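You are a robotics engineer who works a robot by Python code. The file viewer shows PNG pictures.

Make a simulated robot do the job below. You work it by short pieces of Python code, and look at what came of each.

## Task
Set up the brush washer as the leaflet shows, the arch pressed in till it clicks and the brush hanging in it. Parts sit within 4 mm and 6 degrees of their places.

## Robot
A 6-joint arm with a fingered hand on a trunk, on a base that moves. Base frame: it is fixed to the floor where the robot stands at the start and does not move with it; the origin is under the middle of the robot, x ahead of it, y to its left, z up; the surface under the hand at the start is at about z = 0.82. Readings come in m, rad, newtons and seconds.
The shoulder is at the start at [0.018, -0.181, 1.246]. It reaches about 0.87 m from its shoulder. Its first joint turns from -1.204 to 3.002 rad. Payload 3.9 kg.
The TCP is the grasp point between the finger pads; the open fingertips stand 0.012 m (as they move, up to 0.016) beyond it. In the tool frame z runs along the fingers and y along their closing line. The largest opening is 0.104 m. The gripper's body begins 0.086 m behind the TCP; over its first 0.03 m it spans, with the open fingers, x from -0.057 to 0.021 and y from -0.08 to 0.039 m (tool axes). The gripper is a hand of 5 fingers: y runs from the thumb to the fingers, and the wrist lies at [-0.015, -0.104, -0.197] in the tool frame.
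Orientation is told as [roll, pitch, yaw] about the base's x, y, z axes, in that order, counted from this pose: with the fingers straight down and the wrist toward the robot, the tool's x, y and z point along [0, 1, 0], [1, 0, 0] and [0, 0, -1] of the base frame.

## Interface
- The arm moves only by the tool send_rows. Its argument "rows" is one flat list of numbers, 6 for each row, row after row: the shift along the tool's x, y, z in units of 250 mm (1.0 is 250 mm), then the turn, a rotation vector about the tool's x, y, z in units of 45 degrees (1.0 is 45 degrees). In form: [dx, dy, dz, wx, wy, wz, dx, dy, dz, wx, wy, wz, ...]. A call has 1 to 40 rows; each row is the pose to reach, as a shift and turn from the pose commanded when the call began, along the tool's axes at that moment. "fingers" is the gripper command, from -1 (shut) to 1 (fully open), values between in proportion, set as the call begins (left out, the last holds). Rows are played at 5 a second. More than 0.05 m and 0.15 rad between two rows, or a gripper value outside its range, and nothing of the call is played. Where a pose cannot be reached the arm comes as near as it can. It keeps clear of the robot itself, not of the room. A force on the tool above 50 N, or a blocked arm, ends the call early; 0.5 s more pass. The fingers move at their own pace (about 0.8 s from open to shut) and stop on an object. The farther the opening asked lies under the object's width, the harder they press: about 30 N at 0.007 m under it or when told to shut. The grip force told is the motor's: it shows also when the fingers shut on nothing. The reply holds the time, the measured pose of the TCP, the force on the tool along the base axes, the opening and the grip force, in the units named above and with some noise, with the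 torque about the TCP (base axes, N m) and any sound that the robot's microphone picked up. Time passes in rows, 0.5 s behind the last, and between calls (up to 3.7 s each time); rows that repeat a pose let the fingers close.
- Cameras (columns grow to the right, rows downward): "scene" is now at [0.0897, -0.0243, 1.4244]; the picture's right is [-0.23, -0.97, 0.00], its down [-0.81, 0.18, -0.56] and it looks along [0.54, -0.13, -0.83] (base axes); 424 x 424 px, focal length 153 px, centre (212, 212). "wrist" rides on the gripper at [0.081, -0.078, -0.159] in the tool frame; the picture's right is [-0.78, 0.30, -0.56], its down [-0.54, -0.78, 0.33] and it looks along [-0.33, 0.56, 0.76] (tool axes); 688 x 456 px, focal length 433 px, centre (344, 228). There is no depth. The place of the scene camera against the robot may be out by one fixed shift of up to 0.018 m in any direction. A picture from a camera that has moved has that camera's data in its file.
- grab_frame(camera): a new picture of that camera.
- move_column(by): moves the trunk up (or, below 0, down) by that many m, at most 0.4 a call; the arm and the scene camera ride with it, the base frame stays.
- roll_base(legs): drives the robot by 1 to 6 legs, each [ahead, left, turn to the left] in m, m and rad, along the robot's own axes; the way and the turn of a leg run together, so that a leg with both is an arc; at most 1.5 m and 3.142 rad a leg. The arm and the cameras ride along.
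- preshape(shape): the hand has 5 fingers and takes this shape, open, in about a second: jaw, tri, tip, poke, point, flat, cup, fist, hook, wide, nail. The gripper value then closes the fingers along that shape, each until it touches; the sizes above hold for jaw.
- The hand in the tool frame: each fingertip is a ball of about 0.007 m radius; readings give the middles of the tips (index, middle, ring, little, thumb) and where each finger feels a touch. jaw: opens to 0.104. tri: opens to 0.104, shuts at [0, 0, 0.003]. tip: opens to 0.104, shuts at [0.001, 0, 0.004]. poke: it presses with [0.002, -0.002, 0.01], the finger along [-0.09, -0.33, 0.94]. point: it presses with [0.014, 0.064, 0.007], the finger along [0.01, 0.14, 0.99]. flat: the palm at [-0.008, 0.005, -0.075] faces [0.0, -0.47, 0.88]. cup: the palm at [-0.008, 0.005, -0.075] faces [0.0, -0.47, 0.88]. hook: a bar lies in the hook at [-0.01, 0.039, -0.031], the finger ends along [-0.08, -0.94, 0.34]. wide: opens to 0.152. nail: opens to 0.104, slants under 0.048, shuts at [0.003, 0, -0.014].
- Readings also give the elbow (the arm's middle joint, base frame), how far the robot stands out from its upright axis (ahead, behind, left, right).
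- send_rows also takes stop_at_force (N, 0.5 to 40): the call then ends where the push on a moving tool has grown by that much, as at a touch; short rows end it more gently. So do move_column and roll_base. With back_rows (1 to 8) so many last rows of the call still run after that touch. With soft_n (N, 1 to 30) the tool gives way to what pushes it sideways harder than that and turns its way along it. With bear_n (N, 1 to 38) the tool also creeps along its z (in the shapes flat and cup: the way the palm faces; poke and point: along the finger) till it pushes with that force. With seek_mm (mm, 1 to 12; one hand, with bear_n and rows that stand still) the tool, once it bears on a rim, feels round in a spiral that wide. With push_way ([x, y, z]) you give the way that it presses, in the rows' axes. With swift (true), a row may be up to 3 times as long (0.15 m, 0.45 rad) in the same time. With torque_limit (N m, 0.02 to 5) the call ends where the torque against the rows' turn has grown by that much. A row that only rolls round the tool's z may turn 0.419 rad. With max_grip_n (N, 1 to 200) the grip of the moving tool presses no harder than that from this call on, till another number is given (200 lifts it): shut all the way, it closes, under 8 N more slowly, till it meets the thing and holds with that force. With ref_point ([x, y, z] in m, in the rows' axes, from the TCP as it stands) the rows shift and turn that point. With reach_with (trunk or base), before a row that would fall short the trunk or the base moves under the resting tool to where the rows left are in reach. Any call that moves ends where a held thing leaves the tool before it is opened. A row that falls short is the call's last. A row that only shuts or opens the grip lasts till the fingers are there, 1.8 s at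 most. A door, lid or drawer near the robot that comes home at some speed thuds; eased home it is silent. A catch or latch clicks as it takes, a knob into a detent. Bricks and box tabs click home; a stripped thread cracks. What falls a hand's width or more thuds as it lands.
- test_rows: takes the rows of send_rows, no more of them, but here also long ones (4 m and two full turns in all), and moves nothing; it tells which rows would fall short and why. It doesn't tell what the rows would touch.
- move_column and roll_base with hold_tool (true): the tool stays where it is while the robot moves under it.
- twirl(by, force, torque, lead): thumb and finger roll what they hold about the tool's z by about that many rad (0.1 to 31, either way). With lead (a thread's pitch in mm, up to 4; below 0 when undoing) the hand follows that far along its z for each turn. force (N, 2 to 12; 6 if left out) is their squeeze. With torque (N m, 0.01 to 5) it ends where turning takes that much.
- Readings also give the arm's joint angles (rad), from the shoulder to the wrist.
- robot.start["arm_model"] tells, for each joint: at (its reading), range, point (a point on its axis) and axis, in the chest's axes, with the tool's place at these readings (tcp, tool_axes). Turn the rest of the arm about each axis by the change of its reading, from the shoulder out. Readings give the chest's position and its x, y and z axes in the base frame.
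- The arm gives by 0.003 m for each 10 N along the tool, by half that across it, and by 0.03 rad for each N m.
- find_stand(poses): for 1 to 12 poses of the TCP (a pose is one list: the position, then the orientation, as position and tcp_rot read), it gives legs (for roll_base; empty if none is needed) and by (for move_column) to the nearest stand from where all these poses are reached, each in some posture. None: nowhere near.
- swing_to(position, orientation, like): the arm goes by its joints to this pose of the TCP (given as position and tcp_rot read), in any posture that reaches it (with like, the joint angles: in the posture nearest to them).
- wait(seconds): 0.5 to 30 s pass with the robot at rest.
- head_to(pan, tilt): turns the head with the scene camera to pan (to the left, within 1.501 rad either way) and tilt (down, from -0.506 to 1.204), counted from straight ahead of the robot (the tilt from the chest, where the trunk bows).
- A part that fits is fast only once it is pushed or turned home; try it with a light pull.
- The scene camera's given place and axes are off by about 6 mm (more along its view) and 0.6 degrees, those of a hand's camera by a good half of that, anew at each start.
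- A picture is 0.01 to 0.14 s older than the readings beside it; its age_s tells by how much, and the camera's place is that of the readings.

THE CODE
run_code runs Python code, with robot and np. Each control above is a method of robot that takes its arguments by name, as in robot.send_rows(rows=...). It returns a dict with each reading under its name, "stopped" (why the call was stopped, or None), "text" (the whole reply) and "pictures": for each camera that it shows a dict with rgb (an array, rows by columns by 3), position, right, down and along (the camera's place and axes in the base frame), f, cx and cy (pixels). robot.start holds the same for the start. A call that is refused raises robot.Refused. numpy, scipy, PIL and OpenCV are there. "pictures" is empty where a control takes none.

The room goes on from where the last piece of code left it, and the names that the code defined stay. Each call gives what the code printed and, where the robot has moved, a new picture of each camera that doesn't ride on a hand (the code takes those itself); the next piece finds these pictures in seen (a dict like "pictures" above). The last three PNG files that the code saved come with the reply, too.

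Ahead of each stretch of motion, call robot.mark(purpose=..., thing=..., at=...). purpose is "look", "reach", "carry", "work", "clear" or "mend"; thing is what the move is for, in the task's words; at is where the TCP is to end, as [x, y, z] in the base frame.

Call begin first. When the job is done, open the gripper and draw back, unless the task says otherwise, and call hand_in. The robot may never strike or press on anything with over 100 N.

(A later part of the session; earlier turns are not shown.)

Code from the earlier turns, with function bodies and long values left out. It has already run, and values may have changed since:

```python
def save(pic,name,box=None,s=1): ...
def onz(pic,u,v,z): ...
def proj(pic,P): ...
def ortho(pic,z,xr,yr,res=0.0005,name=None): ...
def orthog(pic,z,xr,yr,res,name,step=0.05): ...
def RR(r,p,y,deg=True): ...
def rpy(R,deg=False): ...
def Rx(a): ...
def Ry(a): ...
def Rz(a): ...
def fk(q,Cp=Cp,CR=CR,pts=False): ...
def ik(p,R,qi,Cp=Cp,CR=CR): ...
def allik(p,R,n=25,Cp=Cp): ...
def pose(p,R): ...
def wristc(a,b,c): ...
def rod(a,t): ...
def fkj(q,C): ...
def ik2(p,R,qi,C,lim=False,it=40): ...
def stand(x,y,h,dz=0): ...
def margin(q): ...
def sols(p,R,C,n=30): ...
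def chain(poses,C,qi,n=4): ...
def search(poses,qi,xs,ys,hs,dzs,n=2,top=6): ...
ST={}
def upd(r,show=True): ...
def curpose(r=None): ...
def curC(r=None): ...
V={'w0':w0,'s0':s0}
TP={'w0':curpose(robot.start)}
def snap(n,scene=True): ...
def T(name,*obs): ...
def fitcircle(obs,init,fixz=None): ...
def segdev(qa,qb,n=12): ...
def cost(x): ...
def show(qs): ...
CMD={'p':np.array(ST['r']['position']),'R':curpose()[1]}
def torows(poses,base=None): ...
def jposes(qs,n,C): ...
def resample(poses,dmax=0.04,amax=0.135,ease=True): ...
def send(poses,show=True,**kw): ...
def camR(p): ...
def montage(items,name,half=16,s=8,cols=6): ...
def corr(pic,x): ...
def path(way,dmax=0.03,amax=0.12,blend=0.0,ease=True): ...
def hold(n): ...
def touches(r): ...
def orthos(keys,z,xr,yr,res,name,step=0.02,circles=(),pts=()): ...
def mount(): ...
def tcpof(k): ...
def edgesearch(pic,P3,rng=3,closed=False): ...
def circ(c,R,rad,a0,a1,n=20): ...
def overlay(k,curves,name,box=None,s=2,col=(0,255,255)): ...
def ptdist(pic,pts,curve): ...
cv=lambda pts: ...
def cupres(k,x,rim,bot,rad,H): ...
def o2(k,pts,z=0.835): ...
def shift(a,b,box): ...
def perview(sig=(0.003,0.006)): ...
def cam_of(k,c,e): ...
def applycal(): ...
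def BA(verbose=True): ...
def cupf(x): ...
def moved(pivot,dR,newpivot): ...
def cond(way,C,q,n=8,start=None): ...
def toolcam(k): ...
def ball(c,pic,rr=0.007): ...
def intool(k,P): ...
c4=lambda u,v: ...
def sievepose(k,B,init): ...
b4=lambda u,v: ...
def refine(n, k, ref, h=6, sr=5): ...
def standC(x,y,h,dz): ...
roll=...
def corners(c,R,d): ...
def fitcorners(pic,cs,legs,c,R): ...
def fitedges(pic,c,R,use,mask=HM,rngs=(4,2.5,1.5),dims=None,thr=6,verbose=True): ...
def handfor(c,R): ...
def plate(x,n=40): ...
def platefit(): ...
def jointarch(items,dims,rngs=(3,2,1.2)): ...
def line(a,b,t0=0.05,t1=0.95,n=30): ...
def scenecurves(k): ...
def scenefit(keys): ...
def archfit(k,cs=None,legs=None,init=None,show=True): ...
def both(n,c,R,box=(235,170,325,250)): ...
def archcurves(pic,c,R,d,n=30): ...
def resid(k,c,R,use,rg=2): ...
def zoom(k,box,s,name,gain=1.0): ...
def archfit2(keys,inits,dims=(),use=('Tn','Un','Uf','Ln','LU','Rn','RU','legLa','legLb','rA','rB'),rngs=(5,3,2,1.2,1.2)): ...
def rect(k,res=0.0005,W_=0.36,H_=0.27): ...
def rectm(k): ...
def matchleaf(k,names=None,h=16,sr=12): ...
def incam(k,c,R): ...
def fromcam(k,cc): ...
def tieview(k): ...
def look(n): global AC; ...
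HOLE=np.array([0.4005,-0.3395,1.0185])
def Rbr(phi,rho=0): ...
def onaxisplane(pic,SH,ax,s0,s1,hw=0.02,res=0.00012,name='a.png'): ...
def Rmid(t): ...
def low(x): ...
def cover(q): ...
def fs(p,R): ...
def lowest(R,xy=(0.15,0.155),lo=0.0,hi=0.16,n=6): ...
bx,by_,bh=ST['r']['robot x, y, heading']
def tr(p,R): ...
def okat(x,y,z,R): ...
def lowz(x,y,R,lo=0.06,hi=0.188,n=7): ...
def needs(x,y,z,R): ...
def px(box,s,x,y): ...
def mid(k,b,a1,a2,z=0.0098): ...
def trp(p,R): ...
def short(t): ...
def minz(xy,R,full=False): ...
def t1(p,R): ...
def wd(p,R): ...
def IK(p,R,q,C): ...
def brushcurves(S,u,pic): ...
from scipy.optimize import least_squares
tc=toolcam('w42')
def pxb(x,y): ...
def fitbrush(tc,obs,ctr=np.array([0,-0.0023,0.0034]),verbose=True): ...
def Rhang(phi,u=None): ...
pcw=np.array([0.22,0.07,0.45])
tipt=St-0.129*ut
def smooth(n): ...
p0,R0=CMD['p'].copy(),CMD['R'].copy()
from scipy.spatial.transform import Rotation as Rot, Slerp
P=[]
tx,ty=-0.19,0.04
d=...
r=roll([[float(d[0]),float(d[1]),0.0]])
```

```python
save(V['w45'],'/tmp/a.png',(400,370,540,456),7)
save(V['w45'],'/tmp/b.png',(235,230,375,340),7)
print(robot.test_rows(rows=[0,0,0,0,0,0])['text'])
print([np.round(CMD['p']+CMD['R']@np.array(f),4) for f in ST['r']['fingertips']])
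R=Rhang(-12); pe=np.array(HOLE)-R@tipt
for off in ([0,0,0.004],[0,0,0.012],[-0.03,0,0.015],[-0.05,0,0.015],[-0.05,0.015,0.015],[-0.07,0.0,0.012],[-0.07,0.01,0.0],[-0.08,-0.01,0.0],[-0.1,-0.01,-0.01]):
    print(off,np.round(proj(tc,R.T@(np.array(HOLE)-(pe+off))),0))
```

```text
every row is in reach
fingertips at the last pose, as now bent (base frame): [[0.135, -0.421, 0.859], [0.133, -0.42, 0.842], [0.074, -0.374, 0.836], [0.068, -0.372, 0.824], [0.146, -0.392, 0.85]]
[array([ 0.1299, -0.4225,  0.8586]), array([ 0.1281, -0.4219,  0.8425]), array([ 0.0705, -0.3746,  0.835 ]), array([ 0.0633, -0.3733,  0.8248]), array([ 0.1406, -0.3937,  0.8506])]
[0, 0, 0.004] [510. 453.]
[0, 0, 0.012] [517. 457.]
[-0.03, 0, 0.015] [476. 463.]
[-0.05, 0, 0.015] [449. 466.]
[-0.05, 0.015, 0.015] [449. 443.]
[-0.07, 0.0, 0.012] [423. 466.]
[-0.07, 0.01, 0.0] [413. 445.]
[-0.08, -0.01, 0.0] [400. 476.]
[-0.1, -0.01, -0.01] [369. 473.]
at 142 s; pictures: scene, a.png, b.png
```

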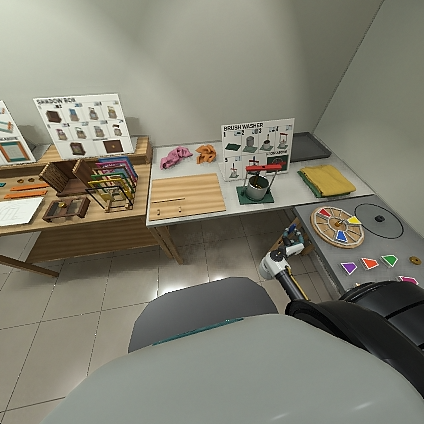

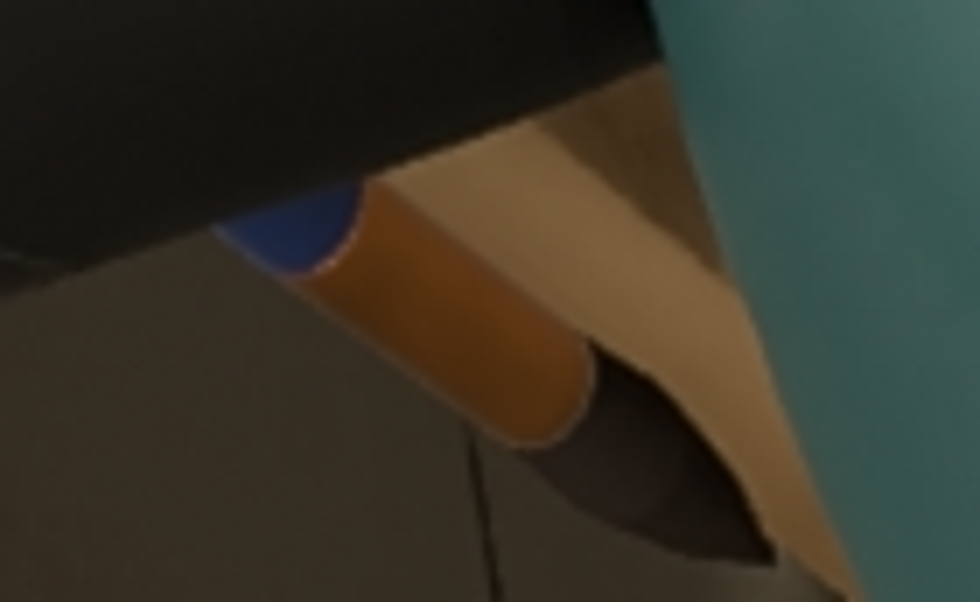

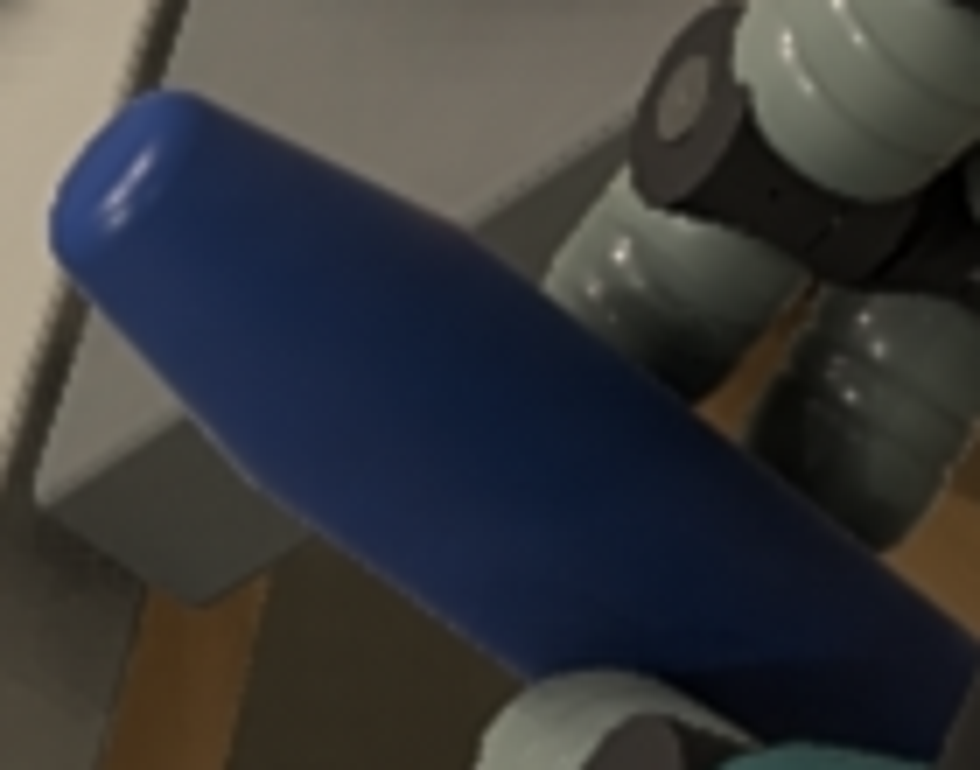

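```python
r=ST['r']
print(rpy(CMD['R']),r['tcp_rot'])
CMD['R']=RR(*np.degrees(r['tcp_rot']))
tp=np.array(eval(robot.test_rows(rows=[0,0,0,0,0,0])['text'].split('frame):')[1]))
CMD['p']=(tp-np.array(r['fingertips'])@CMD['R'].T).mean(0); print(CMD['p'],r['position'])
obs45=[(-0.1288,0,np.array([510.9,450.9]),1),(-0.0925,0,np.array([479,426.1]),0.7),(-0.0606,0,np.array([446.7,402.4]),0.7),
       (0.0738,0,np.array([252.6,255.3]),0.4),(0.0556,0,np.array([286.6,281.4]),0.5)]
St,ut=fitbrush(tc,obs45,ctr=np.array([0,-0.002,0.0034])); tipt=St-0.1288*ut
print('rho',np.degrees(np.arctan2(-ut[2],ut[0])),'side',np.degrees(np.arcsin(ut[1])),tipt)
Rh=Rhang(-12); pe=np.array(HOLE)-Rh@tipt
C=curC(); qn=np.array(r['joint angles'])
off=np.array([-0.035,0.018,0.014]); print(proj(tc,Rh.T@(np.array(HOLE)-(pe+off))))
way=[(np.array([0.20,-0.345,1.15]),Rhang(-18)),(pe+off,Rh)]
P=path(way,dmax=0.04,amax=0.1,blend=0.09)
q=qn.copy()
for p,R in P:
    q,e,sv=IK(p,R,q,C); print(np.round(p,3),'tip',np.round(p+R@tipt,3),np.round(q,2),round(sv,3))
for h in (0,-0.065,-0.129):
    q,e,sv=IK(pe+[0,0,h],Rh,q,C); print(h,np.round(q,2),round(sv,3))
print(robot.test_rows(rows=torows(P+[(pe+[0,0,0.01],Rh),(pe+[0,0,-0.03],Rh),(pe+[0,0,-0.07],Rh),(pe+[0,0,-0.11],Rh),(pe+[0,0,-0.135],Rh)]))['text'])
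```

```text
[ 1.5273 -1.0434 -1.9845] [1.411, -0.027, -1.999]
[ 0.133  -0.4135  0.8425] [0.1345, -0.4091, 0.8506]
S [-0.0274 -0.0038  0.0076] u [ 0.9894  0.0357 -0.1411] tip [-0.154  -0.0083  0.0256] res [ 0.5  0.2 -0.3 -0.  -0.5 -0.8  0.7  0.   0.4 -0.5 -1.1  0.4]
rho 8.11591296556851 side 2.046813930056377 [-0.1548 -0.0084  0.0257]
[471.7506 436.8286]
[ 0.136 -0.41   0.857] tip [ 0.183 -0.287  0.771] [-0.55  0.94  0.    2.03  3.03  1.1   0.66] 0.077
[ 0.142 -0.404  0.886] tip [ 0.185 -0.289  0.788] [-0.53  0.95  0.    2.12  3.    1.23  0.59] 0.071
[ 0.149 -0.397  0.915] tip [ 0.187 -0.291  0.805] [-0.5   0.96  0.    2.19  2.97  1.34  0.51] 0.065
[ 0.155 -0.391  0.944] tip [ 0.189 -0.295  0.824] [-0.47  0.96  0.    2.26  2.93  1.45  0.4 ] 0.06
[ 0.161 -0.384  0.973] tip [ 0.191 -0.3    0.844] [-0.43  0.95  0.    2.32  2.89  1.55  0.29] 0.055
[ 0.168 -0.378  1.002] tip [ 0.193 -0.305  0.865] [-0.39  0.94  0.    2.38  2.84  1.63  0.16] 0.052
[ 0.174 -0.372  1.031] tip [ 0.195 -0.312  0.887] [-0.34  0.92  0.    2.43  2.78  1.69  0.02] 0.048
[ 0.18  -0.365  1.06 ] tip [ 0.197 -0.319  0.91 ] [-0.3   0.9   0.    2.48  2.72  1.74 -0.13] 0.045
[ 0.189 -0.358  1.089] tip [ 0.201 -0.326  0.936] [-0.24  0.88  0.    2.52  2.67  1.77 -0.3 ] 0.043
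[ 0.206 -0.351  1.12 ] tip [ 0.214 -0.332  0.964] [-0.15  0.82  0.    2.53  2.61  1.76 -0.49] 0.042
[ 0.233 -0.343  1.147] tip [ 0.239 -0.335  0.99 ] [-0.04  0.73  0.    2.5   2.57  1.71 -0.68] 0.045
[ 0.267 -0.336  1.165] tip [ 0.271 -0.334  1.008] [ 0.08  0.63  0.    2.44  2.55  1.62 -0.83] 0.051
[ 0.305 -0.331  1.176] tip [ 0.309 -0.329  1.019] [ 0.19  0.53  0.    2.34  2.54  1.53 -0.92] 0.059
[ 0.342 -0.326  1.185] tip [ 0.347 -0.324  1.028] [ 0.29  0.45  0.    2.23  2.53  1.45 -0.99] 0.068
[ 0.361 -0.323  1.19 ] tip [ 0.366 -0.322  1.032] [ 0.34  0.41  0.    2.17  2.53  1.41 -1.02] 0.072
0 [ 0.4   0.41  0.    2.01  2.52  1.31 -0.97] 0.082
-0.065 [ 0.29  0.36  0.    1.93  2.42  1.18 -0.85] 0.083
-0.129 [ 0.23  0.3   0.    1.82  2.3   1.06 -0.71] 0.079
would fall short: row 4, 5, 6, 7, 8, 9, 10, 11, 12, 13, 14, 15, 16, 17, 18, 19, 20 (row 4: the arm would meet the robot's body; short by 0.012 m and 0.035 rad; the last pose is in reach with the trunk moved by -0.1 m; with reach_with the robot looks for a place from which the rows are in reach)
fingertips at the last pose, as now bent (base frame): [[0.423, -0.224, 0.833], [0.417, -0.237, 0.824], [0.346, -0.221, 0.816], [0.337, -0.229, 0.811], [0.419, -0.214, 0.803]]
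at 142 s; pictures: scene
```

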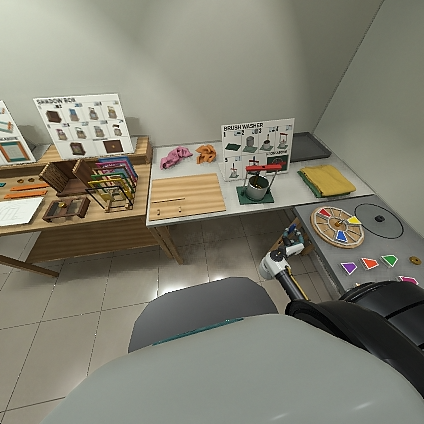

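```python
import dis,builtins
def gl(co):
    s=set(i.argval for i in dis.get_instructions(co) if i.opname=='LOAD_GLOBAL')
    for k in co.co_consts:
        if hasattr(k,'co_names'): s|=gl(k)
    return s
for n in ('RR','rpy','pose','torows','send','upd','curpose','curC','path','resample','roll','snap','applycal','tcpof','intool','toolcam','mount','corr','proj','onz','tri','ray','overlay','fkj','ik2','standC','tieview','hold','orthog','Rz'):
    f_=globals()[n]
    print(n,f_.__code__.co_filename,[g for g in gl(f_.__code__) if not hasattr(builtins,g) and not callable(globals().get(g)) and g not in('np','robot','cv2')])
```

```text
RR code4 ['R0']
rpy code4 ['R0']
pose code5 []
torows code17 ['CMD']
send code20 ['CMD']
upd code12 ['ST', 'LOG']
curpose code12 ['ST']
curC code12 ['ST']
path code23 ['CMD']
resample code18 []
roll code51 ['CMD', 'ST']
snap code12 ['V', 'TP']
applycal code30 ['CAL', 'V', 'RAW', 'EV']
tcpof code25 ['V', 'RAW']
intool code36 ['V']
toolcam code36 ['CAL', 'RAW']
mount code25 ['RAW', 'TP']
corr code22 []
proj code2 []
onz code2 []
tri code2 []
ray code2 []
overlay code26 ['ImageDraw', 'V', 'Image']
fkj code7 ['PT', 'TA', 'q0', 'TCP0', 'AXn', 'idx']
ik2 code7 ['RG', 'idx']
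standC code49 []
tieview code70 ['FE', 'RC', 'CAL', 'OBS', 'EV', 'PP']
hold code23 ['CMD']
orthog code3 ['ImageDraw', 'Image']
Rz code4 []
at 142 s; pictures: none, as the robot has not moved
```

```python
R0w=R0.copy(); R0=np.array([[0,1,0],[1,0,0],[0,0,-1.0]])
for k in ('w43','w44','w45'):
    TP[k]=(TP[k][0],TP[k][1]@R0w.T@R0)
applycal()
tc2=toolcam('w45'); print(tc2['position']-tc['position'],tc2['along']-tc['along'])
r=ST['r']; CMD['R']=RR(*np.degrees(r['tcp_rot'])); print(CMD['R'],TP['w45'])
tp=np.array(eval(robot.test_rows(rows=[0,0,0,0,0,0])['text'].split('frame):')[1]))
dd=tp-np.array(r['fingertips'])@CMD['R'].T; print(dd)
CMD['p']=dd.mean(0); print(CMD['p'],r['position'])
way=[(np.array([0.22,-0.36,1.13]),Rhang(-18)),(pe+off,Rh)]
P=path(way,dmax=0.04,amax=0.1,blend=0.09)
q=qn.copy()
for p,R in P:
    q,e,sv=IK(p,R,q,C); print(np.round(p,3),'tip',np.round(p+R@tipt,3),np.round(q,2),round(sv,3))
PT_=P+[(pe+[0,0,0.01],Rh),(pe+[0,0,-0.03],Rh),(pe+[0,0,-0.07],Rh),(pe+[0,0,-0.11],Rh),(pe+[0,0,-0.135],Rh)]
print(robot.test_rows(rows=torows(PT_))['text'])
print([np.round(PT_[-1][0]+Rh@np.array(f),4) for f in r['fingertips']])
```

```text
[ 0. -0. -0.] [ 0. -0.  0.]
[[ 0.1558 -0.4151  0.8963]
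 [-0.0418 -0.9094 -0.4139]
 [ 0.9869  0.027  -0.1591]] (array([ 0.1345, -0.4091,  0.8506]), array([[ 0.1558, -0.4151,  0.8963],
       [-0.0418, -0.9094, -0.4139],
       [ 0.9869,  0.027 , -0.1591]]))
[[ 0.136  -0.4072  0.8504]
 [ 0.1357 -0.4068  0.8495]
 [ 0.1345 -0.4079  0.8512]
 [ 0.1357 -0.4072  0.8493]
 [ 0.1363 -0.4071  0.8493]]
[ 0.1356 -0.4072  0.8499] [0.1345, -0.4091, 0.8506]
[ 0.141 -0.404  0.867] tip [ 0.143 -0.401  0.71 ] [-0.43  0.36  0.    1.91  1.97  1.18 -0.03] 0.076
[ 0.151 -0.398  0.902] tip [ 0.154 -0.395  0.745] [-0.44  0.41  0.    2.02  2.04  1.23 -0.13] 0.077
[ 0.162 -0.393  0.937] tip [ 0.165 -0.39   0.78 ] [-0.43  0.46  0.    2.12  2.11  1.29 -0.21] 0.075
[ 0.172 -0.387  0.972] tip [ 0.176 -0.384  0.815] [-0.42  0.53  0.    2.22  2.19  1.36 -0.29] 0.07
[ 0.183 -0.381  1.007] tip [ 0.186 -0.378  0.85 ] [-0.38  0.59  0.    2.3   2.26  1.43 -0.36] 0.064
[ 0.193 -0.375  1.042] tip [ 0.197 -0.373  0.885] [-0.34  0.66  0.    2.37  2.34  1.51 -0.42] 0.057
[ 0.206 -0.369  1.076] tip [ 0.21  -0.367  0.919] [-0.26  0.72  0.    2.42  2.42  1.58 -0.49] 0.052
[ 0.225 -0.361  1.107] tip [ 0.229 -0.36   0.949] [-0.16  0.74  0.    2.44  2.49  1.62 -0.58] 0.05
[ 0.25  -0.353  1.133] tip [ 0.254 -0.352  0.976] [-0.04  0.7   0.    2.42  2.53  1.61 -0.69] 0.052
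[ 0.279 -0.345  1.153] tip [ 0.284 -0.343  0.996] [ 0.08  0.62  0.    2.37  2.54  1.57 -0.8 ] 0.056
[ 0.312 -0.336  1.169] tip [ 0.316 -0.334  1.012] [ 0.19  0.53  0.    2.3   2.54  1.5  -0.9 ] 0.062
[ 0.345 -0.328  1.183] tip [ 0.349 -0.326  1.026] [ 0.29  0.45  0.    2.22  2.53  1.44 -0.98] 0.069
[ 0.361 -0.323  1.19 ] tip [ 0.366 -0.322  1.032] [ 0.34  0.41  0.    2.17  2.53  1.41 -1.02] 0.072
every row is in reach
fingertips at the last pose, as now bent (base frame): [[0.398, -0.354, 1.049], [0.396, -0.354, 1.033], [0.329, -0.323, 1.025], [0.323, -0.322, 1.014], [0.403, -0.324, 1.04]]
[array([ 0.3984, -0.355 ,  1.0494]), array([ 0.3968, -0.355 ,  1.0332]), array([ 0.3302, -0.3221,  1.0241]), array([ 0.323 , -0.3225,  1.0138]), array([ 0.4024, -0.3246,  1.0412])]
at 142 s; pictures: scene
```

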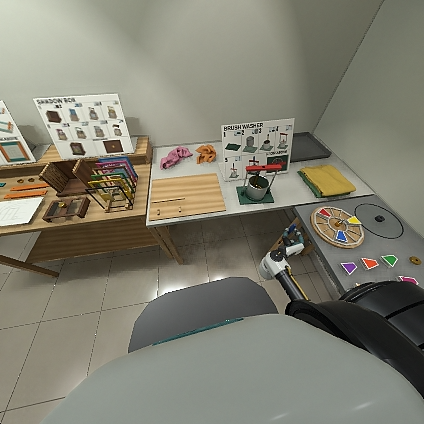

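```python
way=[(np.array([0.245,-0.36,1.135]),Rhang(-18)),(pe+off,Rh)]
P=path(way,dmax=0.036,amax=0.1,blend=0.09)
robot.mark(purpose="carry",thing="brush",at=[float(x) for x in pe+off])
send(P+[P[-1]])
print(np.array(ST['r']['position'])-CMD['p'], np.array(ST['r']['tcp_rot'])-rpy(CMD['R']))
snap('46',True); applycal()
save(V['w46'],'/tmp/b.png',None,1.5)
def ring(c,r_,n=24): return np.array([np.array(c)+r_*np.array([np.cos(a),np.sin(a),0]) for a in np.linspace(0,2*np.pi,n,endpoint=False)])
overlay('w46',[ring(HOLE,0.0064)],'/tmp/a.png',(400,370,540,456),7)
save(V['s46'],'/tmp/c.png',(200,100,340,220),7)
```

```text
{'t': 146.1, 'stopped': None, 'position': [0.3606, -0.3223, 1.1888], 'tcp_rot': [1.428, -0.034, -1.777], 'wrist_force': [0.4, 0.6, -0.4], 'ft_torque': [-0.01, -0.01, 0.01], 'grip_width': 0.0145, 'grasp_force': 7.8, 'joint angles': [0.339, 0.405, 0.0, 2.19, 2.52, 1.422, -1.03], 'robot x, y, heading': [-0.1899, 0.042, -0.006]}
[-0.0008  0.0011 -0.0008] [-0.0011  0.0017 -0.0019]
at 146 s; pictures: scene, b.png, a.png, c.png
```

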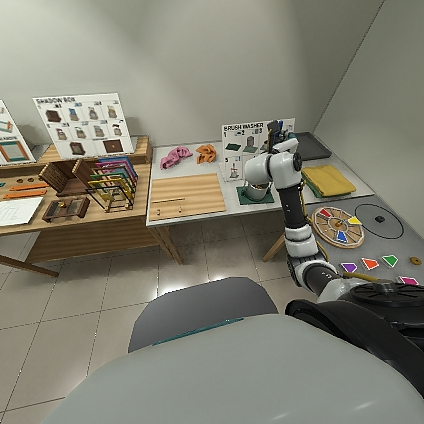

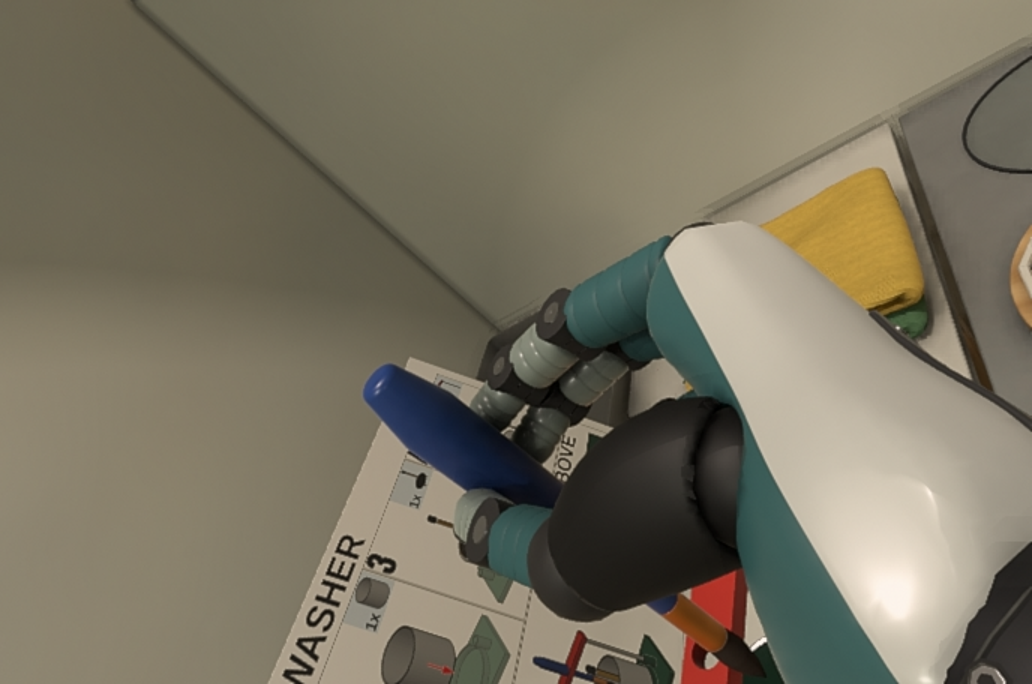

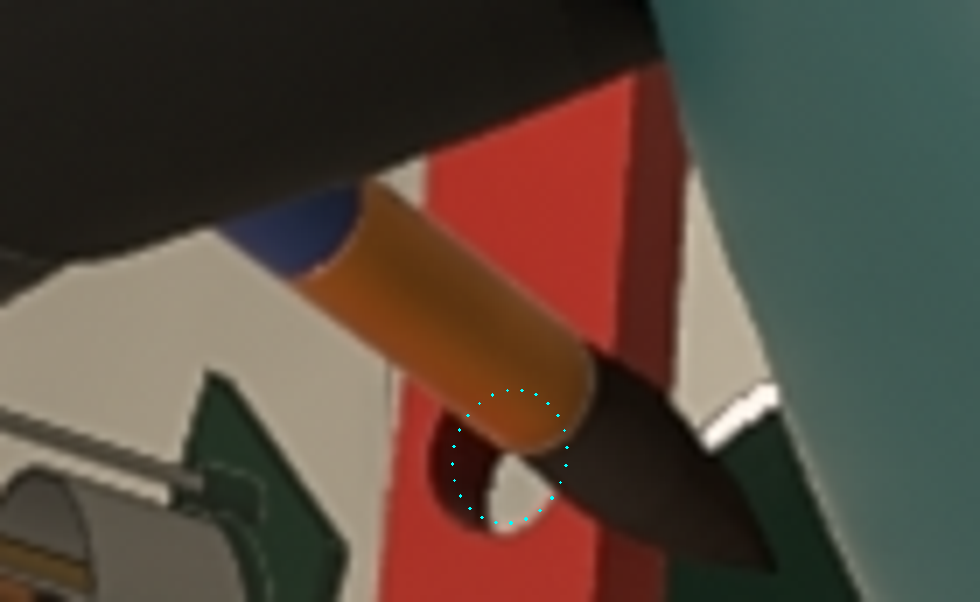

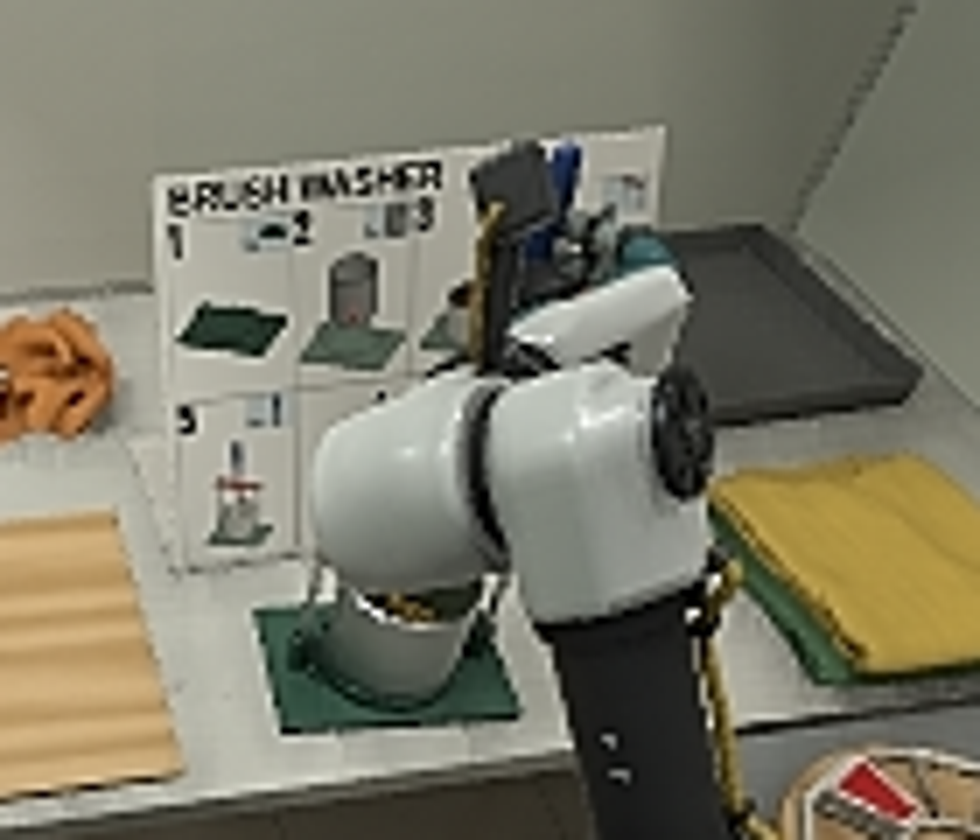

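```python
snap('47'); applycal()
save(V['w47'],'/tmp/a.png',(445,410,520,456),13)
img=V['w47']['rgb'].astype(float)
red=img[...,0]-0.5*(img[...,1]+img[...,2])
np.set_printoptions(linewidth=250)
print(np.arange(452,492))
for v in range(428,452,1): print(v,' '.join('%3d'%x for x in red[v,452:492]))
```

```text
[452 453 454 455 456 457 458 459 460 461 462 463 464 465 466 467 468 469 470 471 472 473 474 475 476 477 478 479 480 481 482 483 484 485 486 487 488 489 490 491]
428  22  22  22  29  51  86 114 125 125 117 102  84  75  77  84  90  93  94  94  92  90  87  84  81  77  74  71  67  63  55  45  31  18  12   9   9   9   9   9   8
429  22  22  23  31  54  89 116 126 124 115  95  75  64  65  74  83  89  93  94  94  92  89  87  84  80  77  73  69  62  53  39  26  15  11  10   9   9   9   9   9
430  22  22  24  34  59  93 118 126 122 108  86  64  54  54  62  72  81  88  92  94  93  91  88  85  81  78  74  68  59  46  32  21  14  11  10  10   9   9   9   9
431  22  22  25  38  66 100 120 126 119 101  77  57  48  46  50  58  68  77  85  90  91  90  88  84  82  77  71  63  51  37  25  16  12  11  11  10  10   9   9   9
432  22  22  26  42  73 105 123 125 116  94  69  52  45  42  43  47  54  63  73  80  84  85  84  81  77  71  63  53  39  27  18  13  11  11  11  11  10  10   9   9
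433  21  21  26  44  77 109 124 124 111  87  62  47  42  41  40  40  43  49  56  63  68  71  71  69  65  58  49  38  27  19  13  12  11  11  11  11  10  10   9   9
434  21  21  26  46  81 111 124 123 108  82  57  45  41  39  38  37  38  39  39  42  45  49  51  49  45  39  31  23  18  14  12  11  11  11  11  11  11  10  10  10
435  22  22  28  49  84 113 126 123 107  80  55  43  39  37  37  36  35  33  29  26  27  29  31  30  27  23  18  15  13  12  12  11  11  12  11  11  11  11  10  10
436  22  22  29  52  88 116 126 123 107  79  55  42  38  36  36  35  33  29  23  19  19  20  20  19  17  15  13  12  12  12  12  12  11  12  12  11  11  11  11  10
437  22  23  31  55  90 117 126 123 108  81  55  41  36  34  34  33  31  27  21  18  18  18  19  18  15  14  12  12  12  12  12  12  12  12  12  11  11  11  11  10
438  22  23  33  59  94 119 127 124 110  85  58  41  34  33  32  32  29  24  19  18  19  19  20  19  17  16  15  16  14  13  12  12  12  12  12  12  11  11  11  11
439  22  24  37  65  99 120 127 125 114  91  63  43  34  31  31  30  27  22  19  18  19  20  20  20  19  20  23  26  24  18  14  13  12  12  12  12  12  12  11  11
440  22  25  41  73 105 123 127 126 119 100  72  48  35  31  30  29  25  21  18  19  20  20  20  20  22  28  41  49  46  33  21  15  13  13  12  12  12  12  12  12
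441  22  26  45  78 109 124 127 126 122 109  85  58  40  32  29  28  25  20  18  18  19  20  20  21  27  43  65  81  77  59  39  24  18  14  13  12  12  12  11  12
442  22  27  47  82 112 125 127 127 125 118 100  75  50  36  31  28  25  20  18  19  19  19  21  26  39  63  90 107 106  89  67  46  31  20  15  12  11  11  11  11
443  22  28  50  85 114 126 128 127 127 124 114  94  69  49  37  31  26  21  19  19  20  22  27  40  61  87 110 122 122 113  98  77  56  35  22  15  13  12  11  12
444  22  29  52  88 116 126 128 128 128 127 123 112  94  73  55  44  36  30  26  24  28  34  46  64  88 108 122 128 129 126 119 106  85  59  36  23  17  14  12  11
445  22  31  55  91 118 127 129 128 128 128 127 123 114 100  84  72  62  54  48  46  50  61  77  94 111 122 127 130 130 130 128 122 106  80  54  37  28  21  16  14
446  23  33  58  94 119 128 129 129 128 128 129 128 126 120 111 104  96  90  85  82  86  95 107 117 124 128 129 130 131 130 130 127 114  90  67  51  42  35  28  23
447  24  35  63  98 120 128 129 128 129 129 129 129 129 128 126 123 120 116 114 113 114 119 123 127 129 130 130 130 130 130 130 127 115  92  71  59  54  48  43  37
448  25  39  68 102 122 128 129 129 129 128 129 129 129 129 128 129 128 127 126 126 127 127 128 129 130 130 130 130 130 130 130 127 114  90  71  62  59  57  54  50
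449  25  41  74 106 124 129 129 129 129 129 129 129 128 129 129 129 129 129 129 129 130 129 129 129 129 129 130 130 130 130 130 126 113  89  70  62  61  60  59  58
450  26  44  78 110 125 129 129 129 129 129 129 129 128 129 129 128 129 129 129 129 130 130 129 129 129 130 130 130 130 130 129 126 111  88  69  62  61  61  60  60
451  27  47  81 112 126 129 129 128 128 129 129 129 129 128 128 128 128 128 129 129 129 130 129 129 129 129 129 130 130 130 129 125 109  86  69  62  61  61  60  61
at 146 s; pictures: a.png
```

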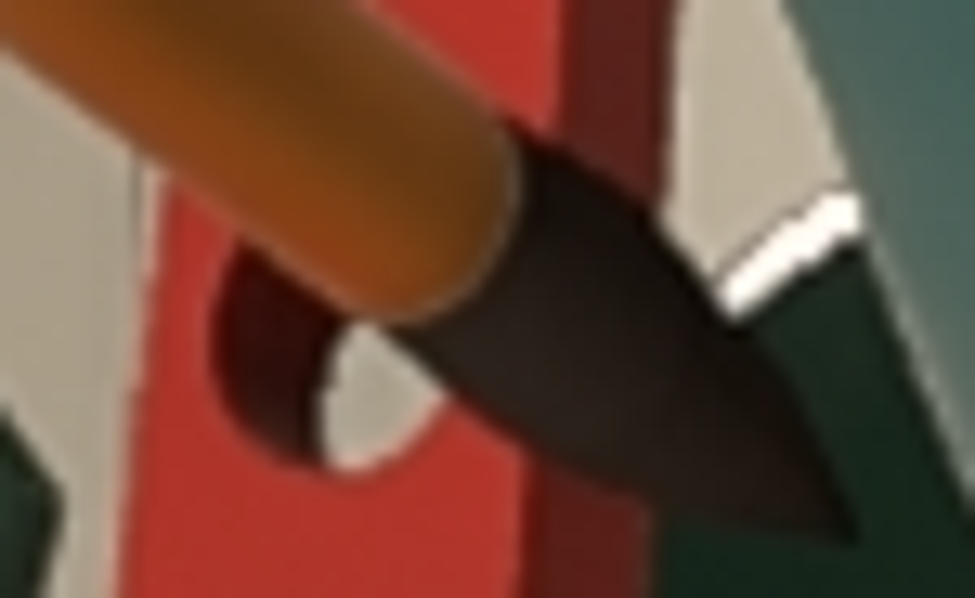

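```python
def pz(x,y): return (445+x/13,410+y/13)
edge=[pz(238,245),pz(220,280),pz(212,330),pz(218,380),pz(243,428),pz(285,460),pz(345,473),pz(395,457),pz(428,425),pz(447,398)]
# camera from mean TCP reading and the mount
pm=np.mean([TP['w46'][0],TP['w47'][0]],0); Rm=TP['w47'][1]
cam=dict(tc); cam['position']=pm+Rm@tc['position']
for n in('right','down','along'): cam[n]=Rm@tc[n]
for z in (1.0165,1.0185,1.0205):
    E=np.array([onz(cam,u,v,z) for u,v in edge])[:,:2]
    o=least_squares(lambda x:np.linalg.norm(E-x[:2],axis=1)-x[2],[0.4,-0.34,0.007])
    far=[onz(cam,*pz(*a),z) for a in ((165,180),(143,380),(120,590))]; near=[onz(cam,*pz(*a),z) for a in ((563,10),(556,120),(528,470),(518,590))]
    nb=np.array([np.cos(np.radians(-8.9)),np.sin(np.radians(-8.9))])
    print(z,o.x,np.round(o.fun*1000,1),'far',np.round([(f[:2]-o.x[:2])@nb for f in far],4),'near',np.round([(f[:2]-o.x[:2])@nb for f in near],4))
print(V['w47']['position']-cam['position'])
obs47=[(-0.1288,0,np.array(pz(858,543)),1),(-0.0925,0,(np.array(pz(500,120))+np.array(pz(372,318)))/2,0.7),(-0.0606,0,np.array([446.7,402.8]),0.7),
       (0.0738,0,np.array([252.6,255.3]),0.4),(0.0556,0,np.array([286.6,281.4]),0.5)]
St,ut=fitbrush(tc,obs47,ctr=np.array([0,-0.002,0.0034])); tipt=St-0.1288*ut; print(tipt, pm+Rm@tipt, Rm@ut)
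```

```text
1.0165 [ 0.4006 -0.3402  0.0078] [-0.1  0.1  0.   0.  -0.  -0.1  0.   0.1 -0.  -0.1] far [0.012  0.0118 0.0116] near [-0.0116 -0.0118 -0.0118 -0.0118]
1.0185 [ 0.3994 -0.3393  0.0078] [-0.1  0.1  0.   0.  -0.  -0.1  0.   0.1 -0.  -0.1] far [0.0119 0.0117 0.0115] near [-0.0115 -0.0117 -0.0117 -0.0118]
1.0205 [ 0.3982 -0.3383  0.0077] [-0.1  0.1  0.   0.  -0.  -0.1  0.   0.1 -0.  -0.1] far [0.0118 0.0116 0.0114] near [-0.0115 -0.0116 -0.0117 -0.0117]
[ 0.     -0.0001  0.001 ]
S [-0.0274 -0.0039  0.0076] u [ 0.9893  0.0386 -0.1406] tip [-0.154  -0.0088  0.0256] res [ 0.3  0.2 -0.1 -0.1 -0.5 -0.7  0.7 -0.1  0.3 -0.5 -1.1  0.4]
[-0.1548 -0.0088  0.0257] [ 0.3647 -0.3196  1.0317] [ 0.0006 -0.0048  1.    ]
at 146 s; pictures: none, as the robot has not moved
```

```python
H2=np.array([0.3997,-0.3395,1.0183])
Rh=Rhang(-12); dcm=np.array([0.0008,-0.0011,0.0008])*0.8
pe=H2-Rh@tipt+dcm
robot.mark(purpose="carry",thing="brush",at=[float(x) for x in pe+[0,0,-0.1288]])
P=path([(pe+[0,0,0.014],Rh),(pe+[0,0,0.002],Rh)],dmax=0.014,amax=0.1,blend=0.008)
send(P+[P[-1]])
print(np.array(ST['r']['position'])-CMD['p'])
snap('48'); applycal()
overlay('w48',[ring(H2,0.0078)],'/tmp/a.png',(440,380,560,456),8)
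```

```text
{'t': 147.6, 'stopped': None, 'position': [0.3967, -0.3424, 1.1773], 'tcp_rot': [1.431, -0.043, -1.777], 'wrist_force': [0.7, -0.2, -0.5], 'ft_torque': [-0.01, 0.02, -0.01], 'grip_width': 0.012, 'grasp_force': 7.2, 'joint angles': [0.394, 0.415, 0.0, 2.033, 2.527, 1.326, -0.986], 'robot x, y, heading': [-0.1899, 0.042, -0.006]}
[ 0.0005 -0.     -0.0007]
at 148 s; pictures: scene, a.png
```

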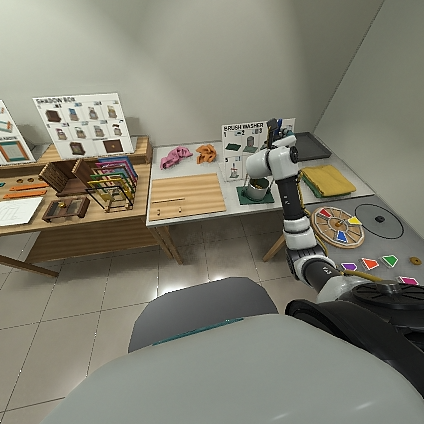

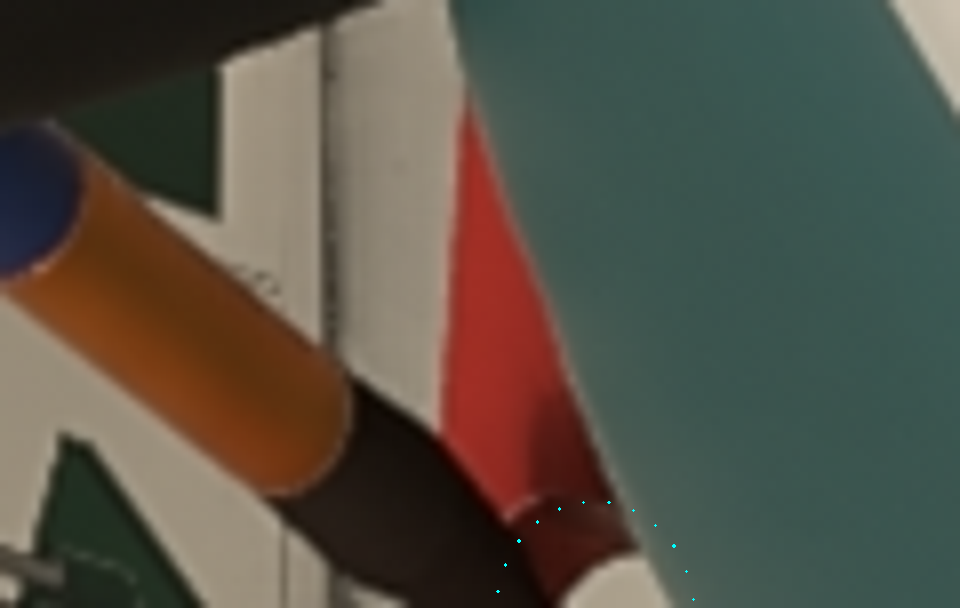

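```python
print(ST['r']['text'])
snap('49'); applycal()
save(V['w49'],'/tmp/a.png',(230,190,560,456),3.2)
save(V['w47'],'/tmp/b.png',(230,190,560,456),3.2)
overlay('w49',[ring(H2,0.0078)],'/tmp/c.png',(420,380,540,456),8)
```

```text
t: 147.6
position: [0.3967, -0.3424, 1.1773]
tcp_rot: [1.431, -0.043, -1.777]
wrist_force: [0.7, -0.2, -0.5]
ft_torque: [-0.01, 0.02, -0.01]
grip_width: 0.012
grasp_force: 7.2
shape: tri
fingertips: [[0.0089, 0.0132, 0.0035], [-0.0079, 0.0115, 0.0038], [-0.0258, -0.0061, -0.0658], [-0.037, -0.0046, -0.0712], [0.0022, -0.0178, 0.0025]]
touch: [[0.0086, 0.0082, 0.0041], [-0.0084, 0.0071, 0.0034], -, -, [0.0012, -0.0118, 0.0034]]
joint angles: [0.394, 0.415, 0.0, 2.033, 2.527, 1.326, -0.986]
elbow: [-0.0349, -0.2743, 1.0298]
joints allow a turn about the tool's z of: [0.524, -2.443]
trunk travel left (down, up): [-0.402, 0.056]
robot x, y, heading: [-0.1899, 0.042, -0.006]
stands out: [0.606, 0.296, 0.285, 0.429]
chest position: [-0.2162, 0.0385, 1.3]
chest axes: [[0.9999, -0.0003, -0.01], [0.0003, 1.0, 0.0028], [0.01, -0.0028, 0.9999]]
head pan, tilt: [-0.229, 0.944]
at 148 s; pictures: a.png, b.png, c.png
```

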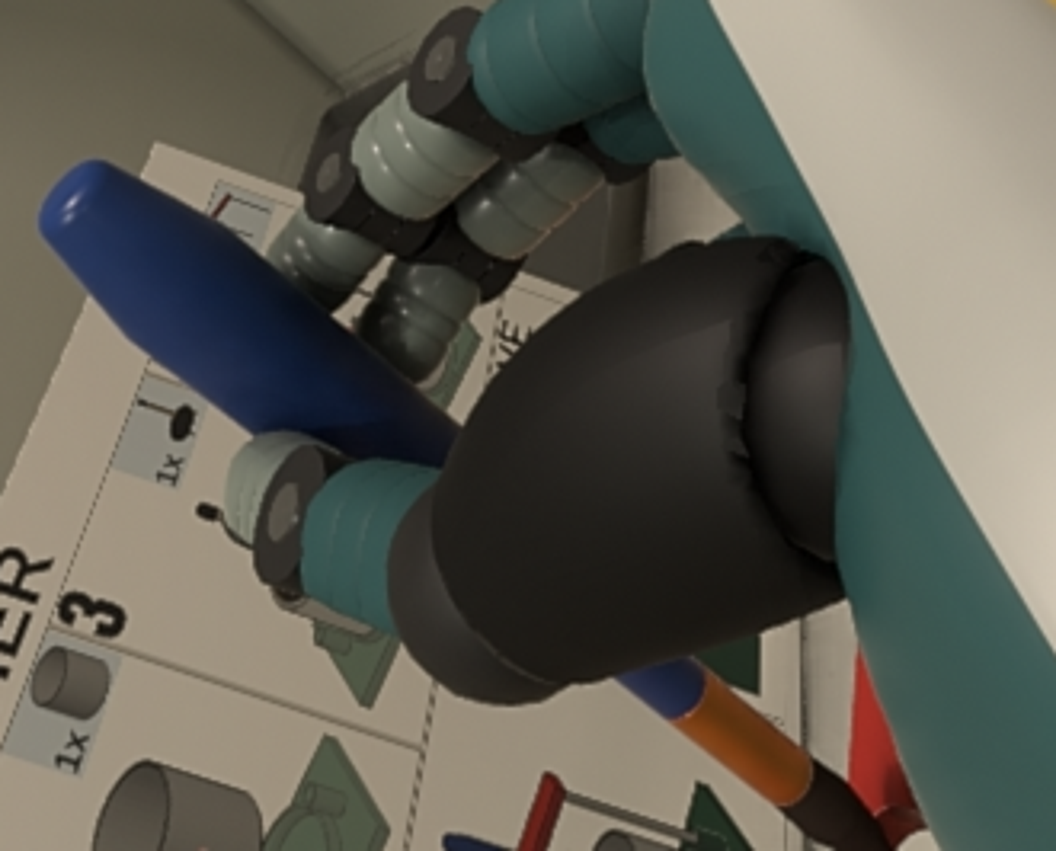

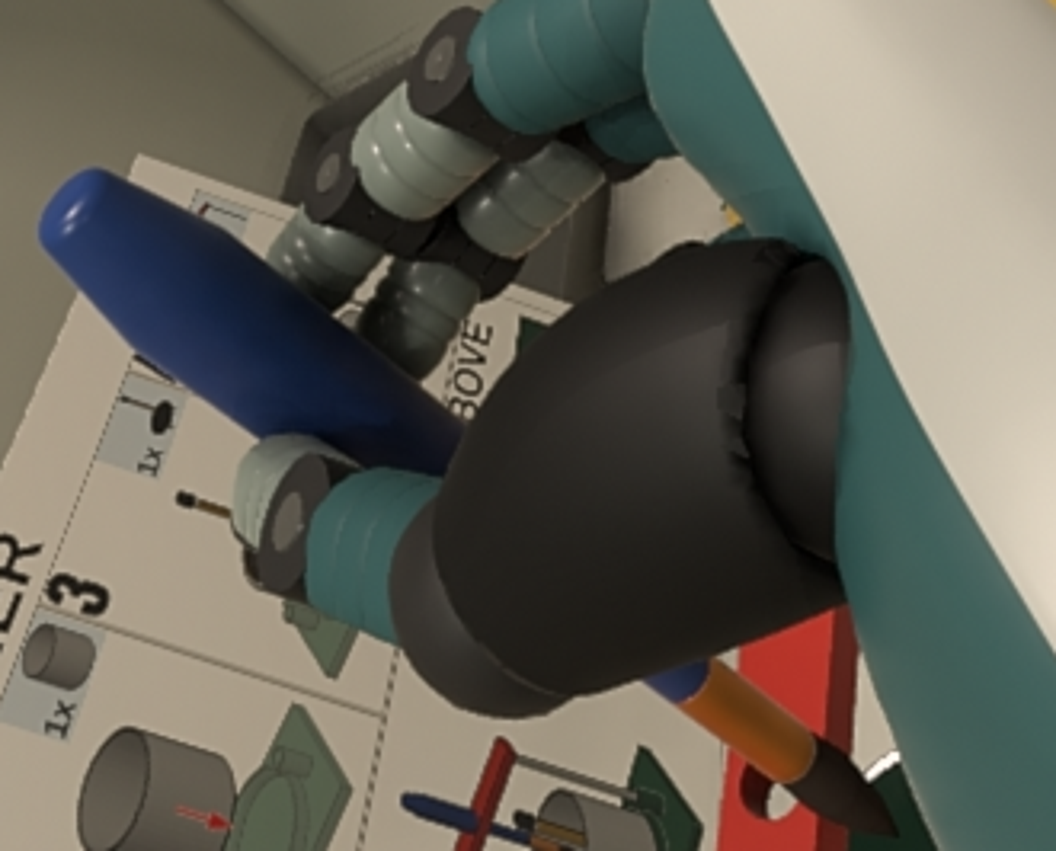

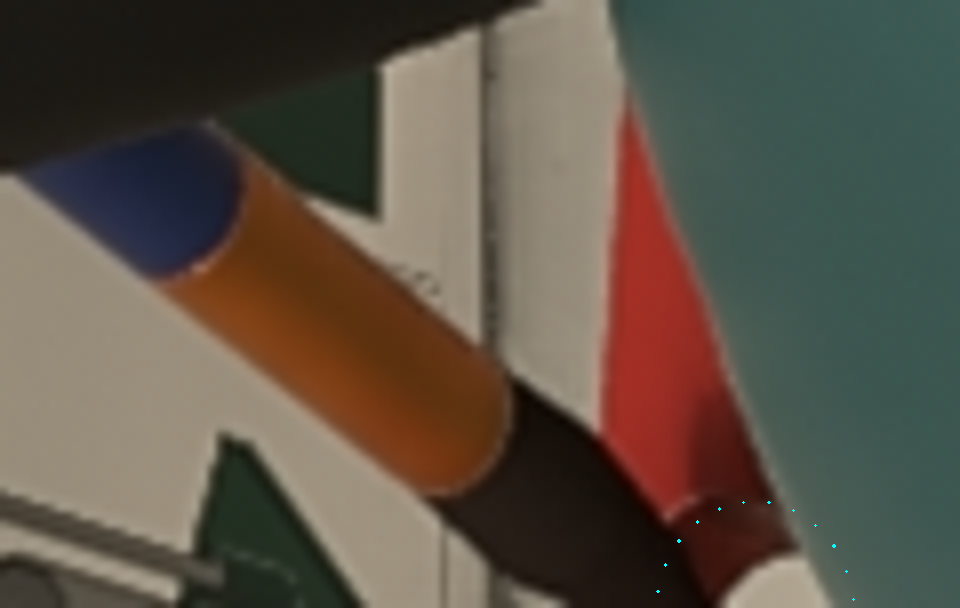

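```python
def p8(x,y): return np.array([420+x/8,380+y/8])
def p32(x,y): return np.array([230+x/3.2,190+y/3.2])
obs49=[(-0.0925,0,(p8(510,375)+p8(424,492))/2,0.8),(-0.0606,0,(p8(243,152)+p8(155,281))/2,0.8),
       (0.0738,0,(p32(101,160)+p32(42,235))/2,0.4),(0.0556,0,(p32(232,230)+p32(133,344))/2,0.5)]
St,ut=fitbrush(tc,obs49,ctr=np.array([0,-0.0021,0.0034])); tipt=St-0.1288*ut
pm,Rm=TP['w49']; print('tip tool',tipt,'world',pm+Rm@tipt,'axis',Rm@ut)
cam=dict(tc); cam['position']=pm+Rm@tc['position']
for n in('right','down','along'): cam[n]=Rm@tc[n]
E=np.array([onz(cam,*p8(*a),1.0183) for a in ((667,520),(690,500),(720,493),(760,497))])[:,:2]
far=np.array([onz(cam,*p8(*a),1.0183) for a in ((624,100),(610,270),(600,430))])[:,:2]
o=least_squares(lambda x:np.r_[np.linalg.norm(E-x,axis=1)-0.0078,(far-x)@nb-0.0117],H2[:2]); print(o.x,np.round(o.fun*1000,1))
```

```text
S [-0.0268 -0.0048  0.0074] u [ 0.9886  0.0727 -0.1315] tip [-0.1533 -0.0141  0.0242] res [-0.1 -0.2  0.3 -0.   0.9 -0.  -0.1 -0.9 -1.1  0.6]
tip tool [-0.1541 -0.0142  0.0243] world [ 0.4008 -0.3356  1.0208] axis [ 0.0013 -0.0307  0.9995]
[ 0.4023 -0.3403] [-0.1  0.1 -0.   0.   0.   0.1 -0.1]
at 148 s; pictures: none, as the robot has not moved
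```

```python
Hm=np.array([0.4018,-0.3402,1.0183])
dp=CMD['p']-pm; dR=CMD['R']@Rm.T; print(dp,Rot.from_matrix(dR).as_rotvec())
Rh=Rhang(-12); pe=Hm-Rh@tipt+dp
robot.mark(purpose="carry",thing="brush",at=[float(x) for x in pe+[0,0,-0.1288]])
P=[(pe+[0,0,0.002],Rh)]+[(pe+[0,0,-z],Rh) for z in np.arange(0.003,0.1051,0.006)]
send(P,stop_at_force=3)
print(ST['r']['text'].split('shape')[1][:330])
print(np.array(ST['r']['position'])-CMD['p'])
snap('50'); applycal()
save(V['w50'],'/tmp/a.png',(230,190,560,456),3.2)
```

```text
[-0.0005  0.      0.0007] [0.0046 0.0005 0.0022]
{'t': 152.4, 'stopped': None, 'position': [0.3964, -0.3407, 1.0713], 'tcp_rot': [1.44, -0.076, -1.771], 'wrist_force': [0.3, -0.2, 0.1], 'ft_torque': [0.01, 0.0, 0.01], 'grip_width': 0.0117, 'grasp_force': 7.7, 'joint angles': [0.234, 0.314, 0.0, 1.883, 2.309, 1.087, -0.775], 'robot x, y, heading': [-0.1899, 0.042, -0.006]}
: tri
fingertips: [[0.0089, 0.0132, 0.0035], [-0.0092, 0.012, 0.0043], [-0.0258, -0.0061, -0.0658], [-0.037, -0.0046, -0.0712], [0.0, -0.017, 0.0024]]
touch: [[0.0088, 0.0075, 0.0037], [-0.0095, 0.0074, 0.0044], -, -, [0.0002, -0.0121, 0.0029]]
joint angles: [0.234, 0.314, 0.0, 1.883, 2.309, 1.087, -0.775]
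elbow: [-0.08, -0.2425
[-0.0006  0.0015  0.0007]
at 152 s; pictures: scene, a.png
```

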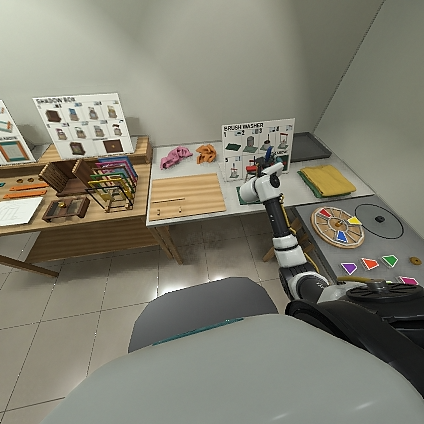

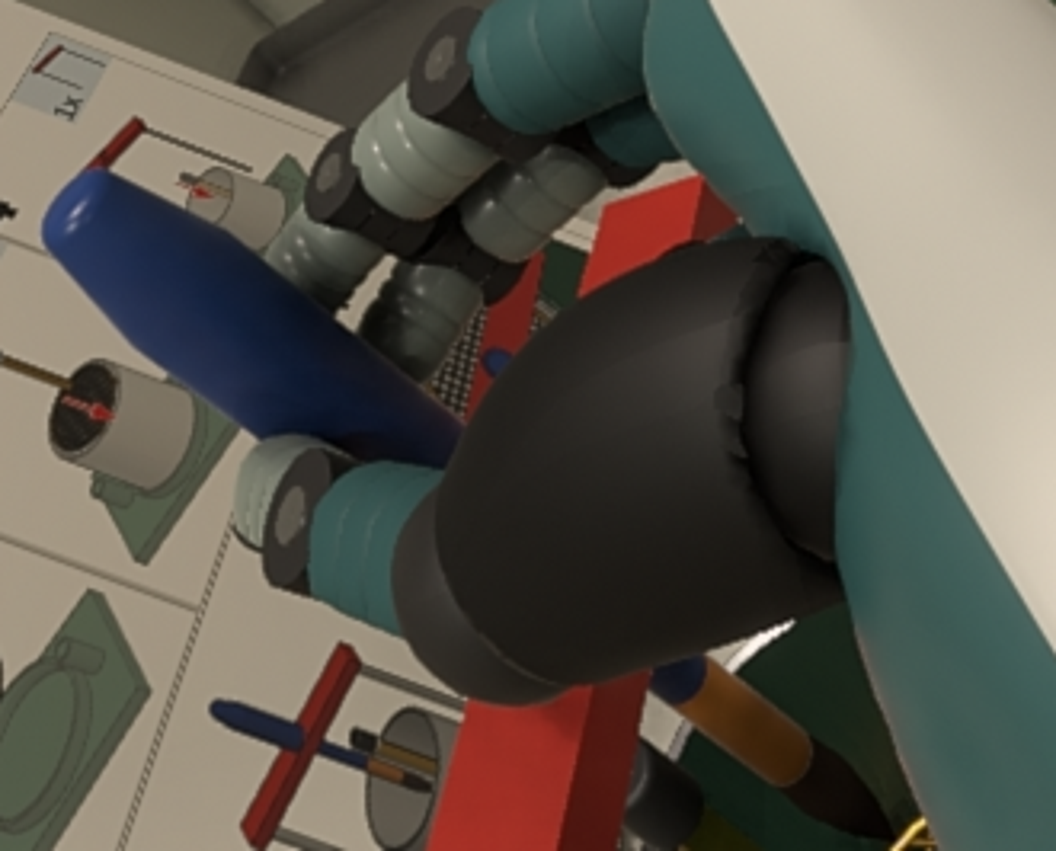

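```python
snap('51'); applycal()
save(V['w51'],'/tmp/a.png',(350,380,530,456),6)
save(V['w51'],'/tmp/b.png',(390,225,480,300),8)
save(V['w51'],'/tmp/c.png',(235,230,375,340),7)
```

```text
at 152 s; pictures: a.png, b.png, c.png
```

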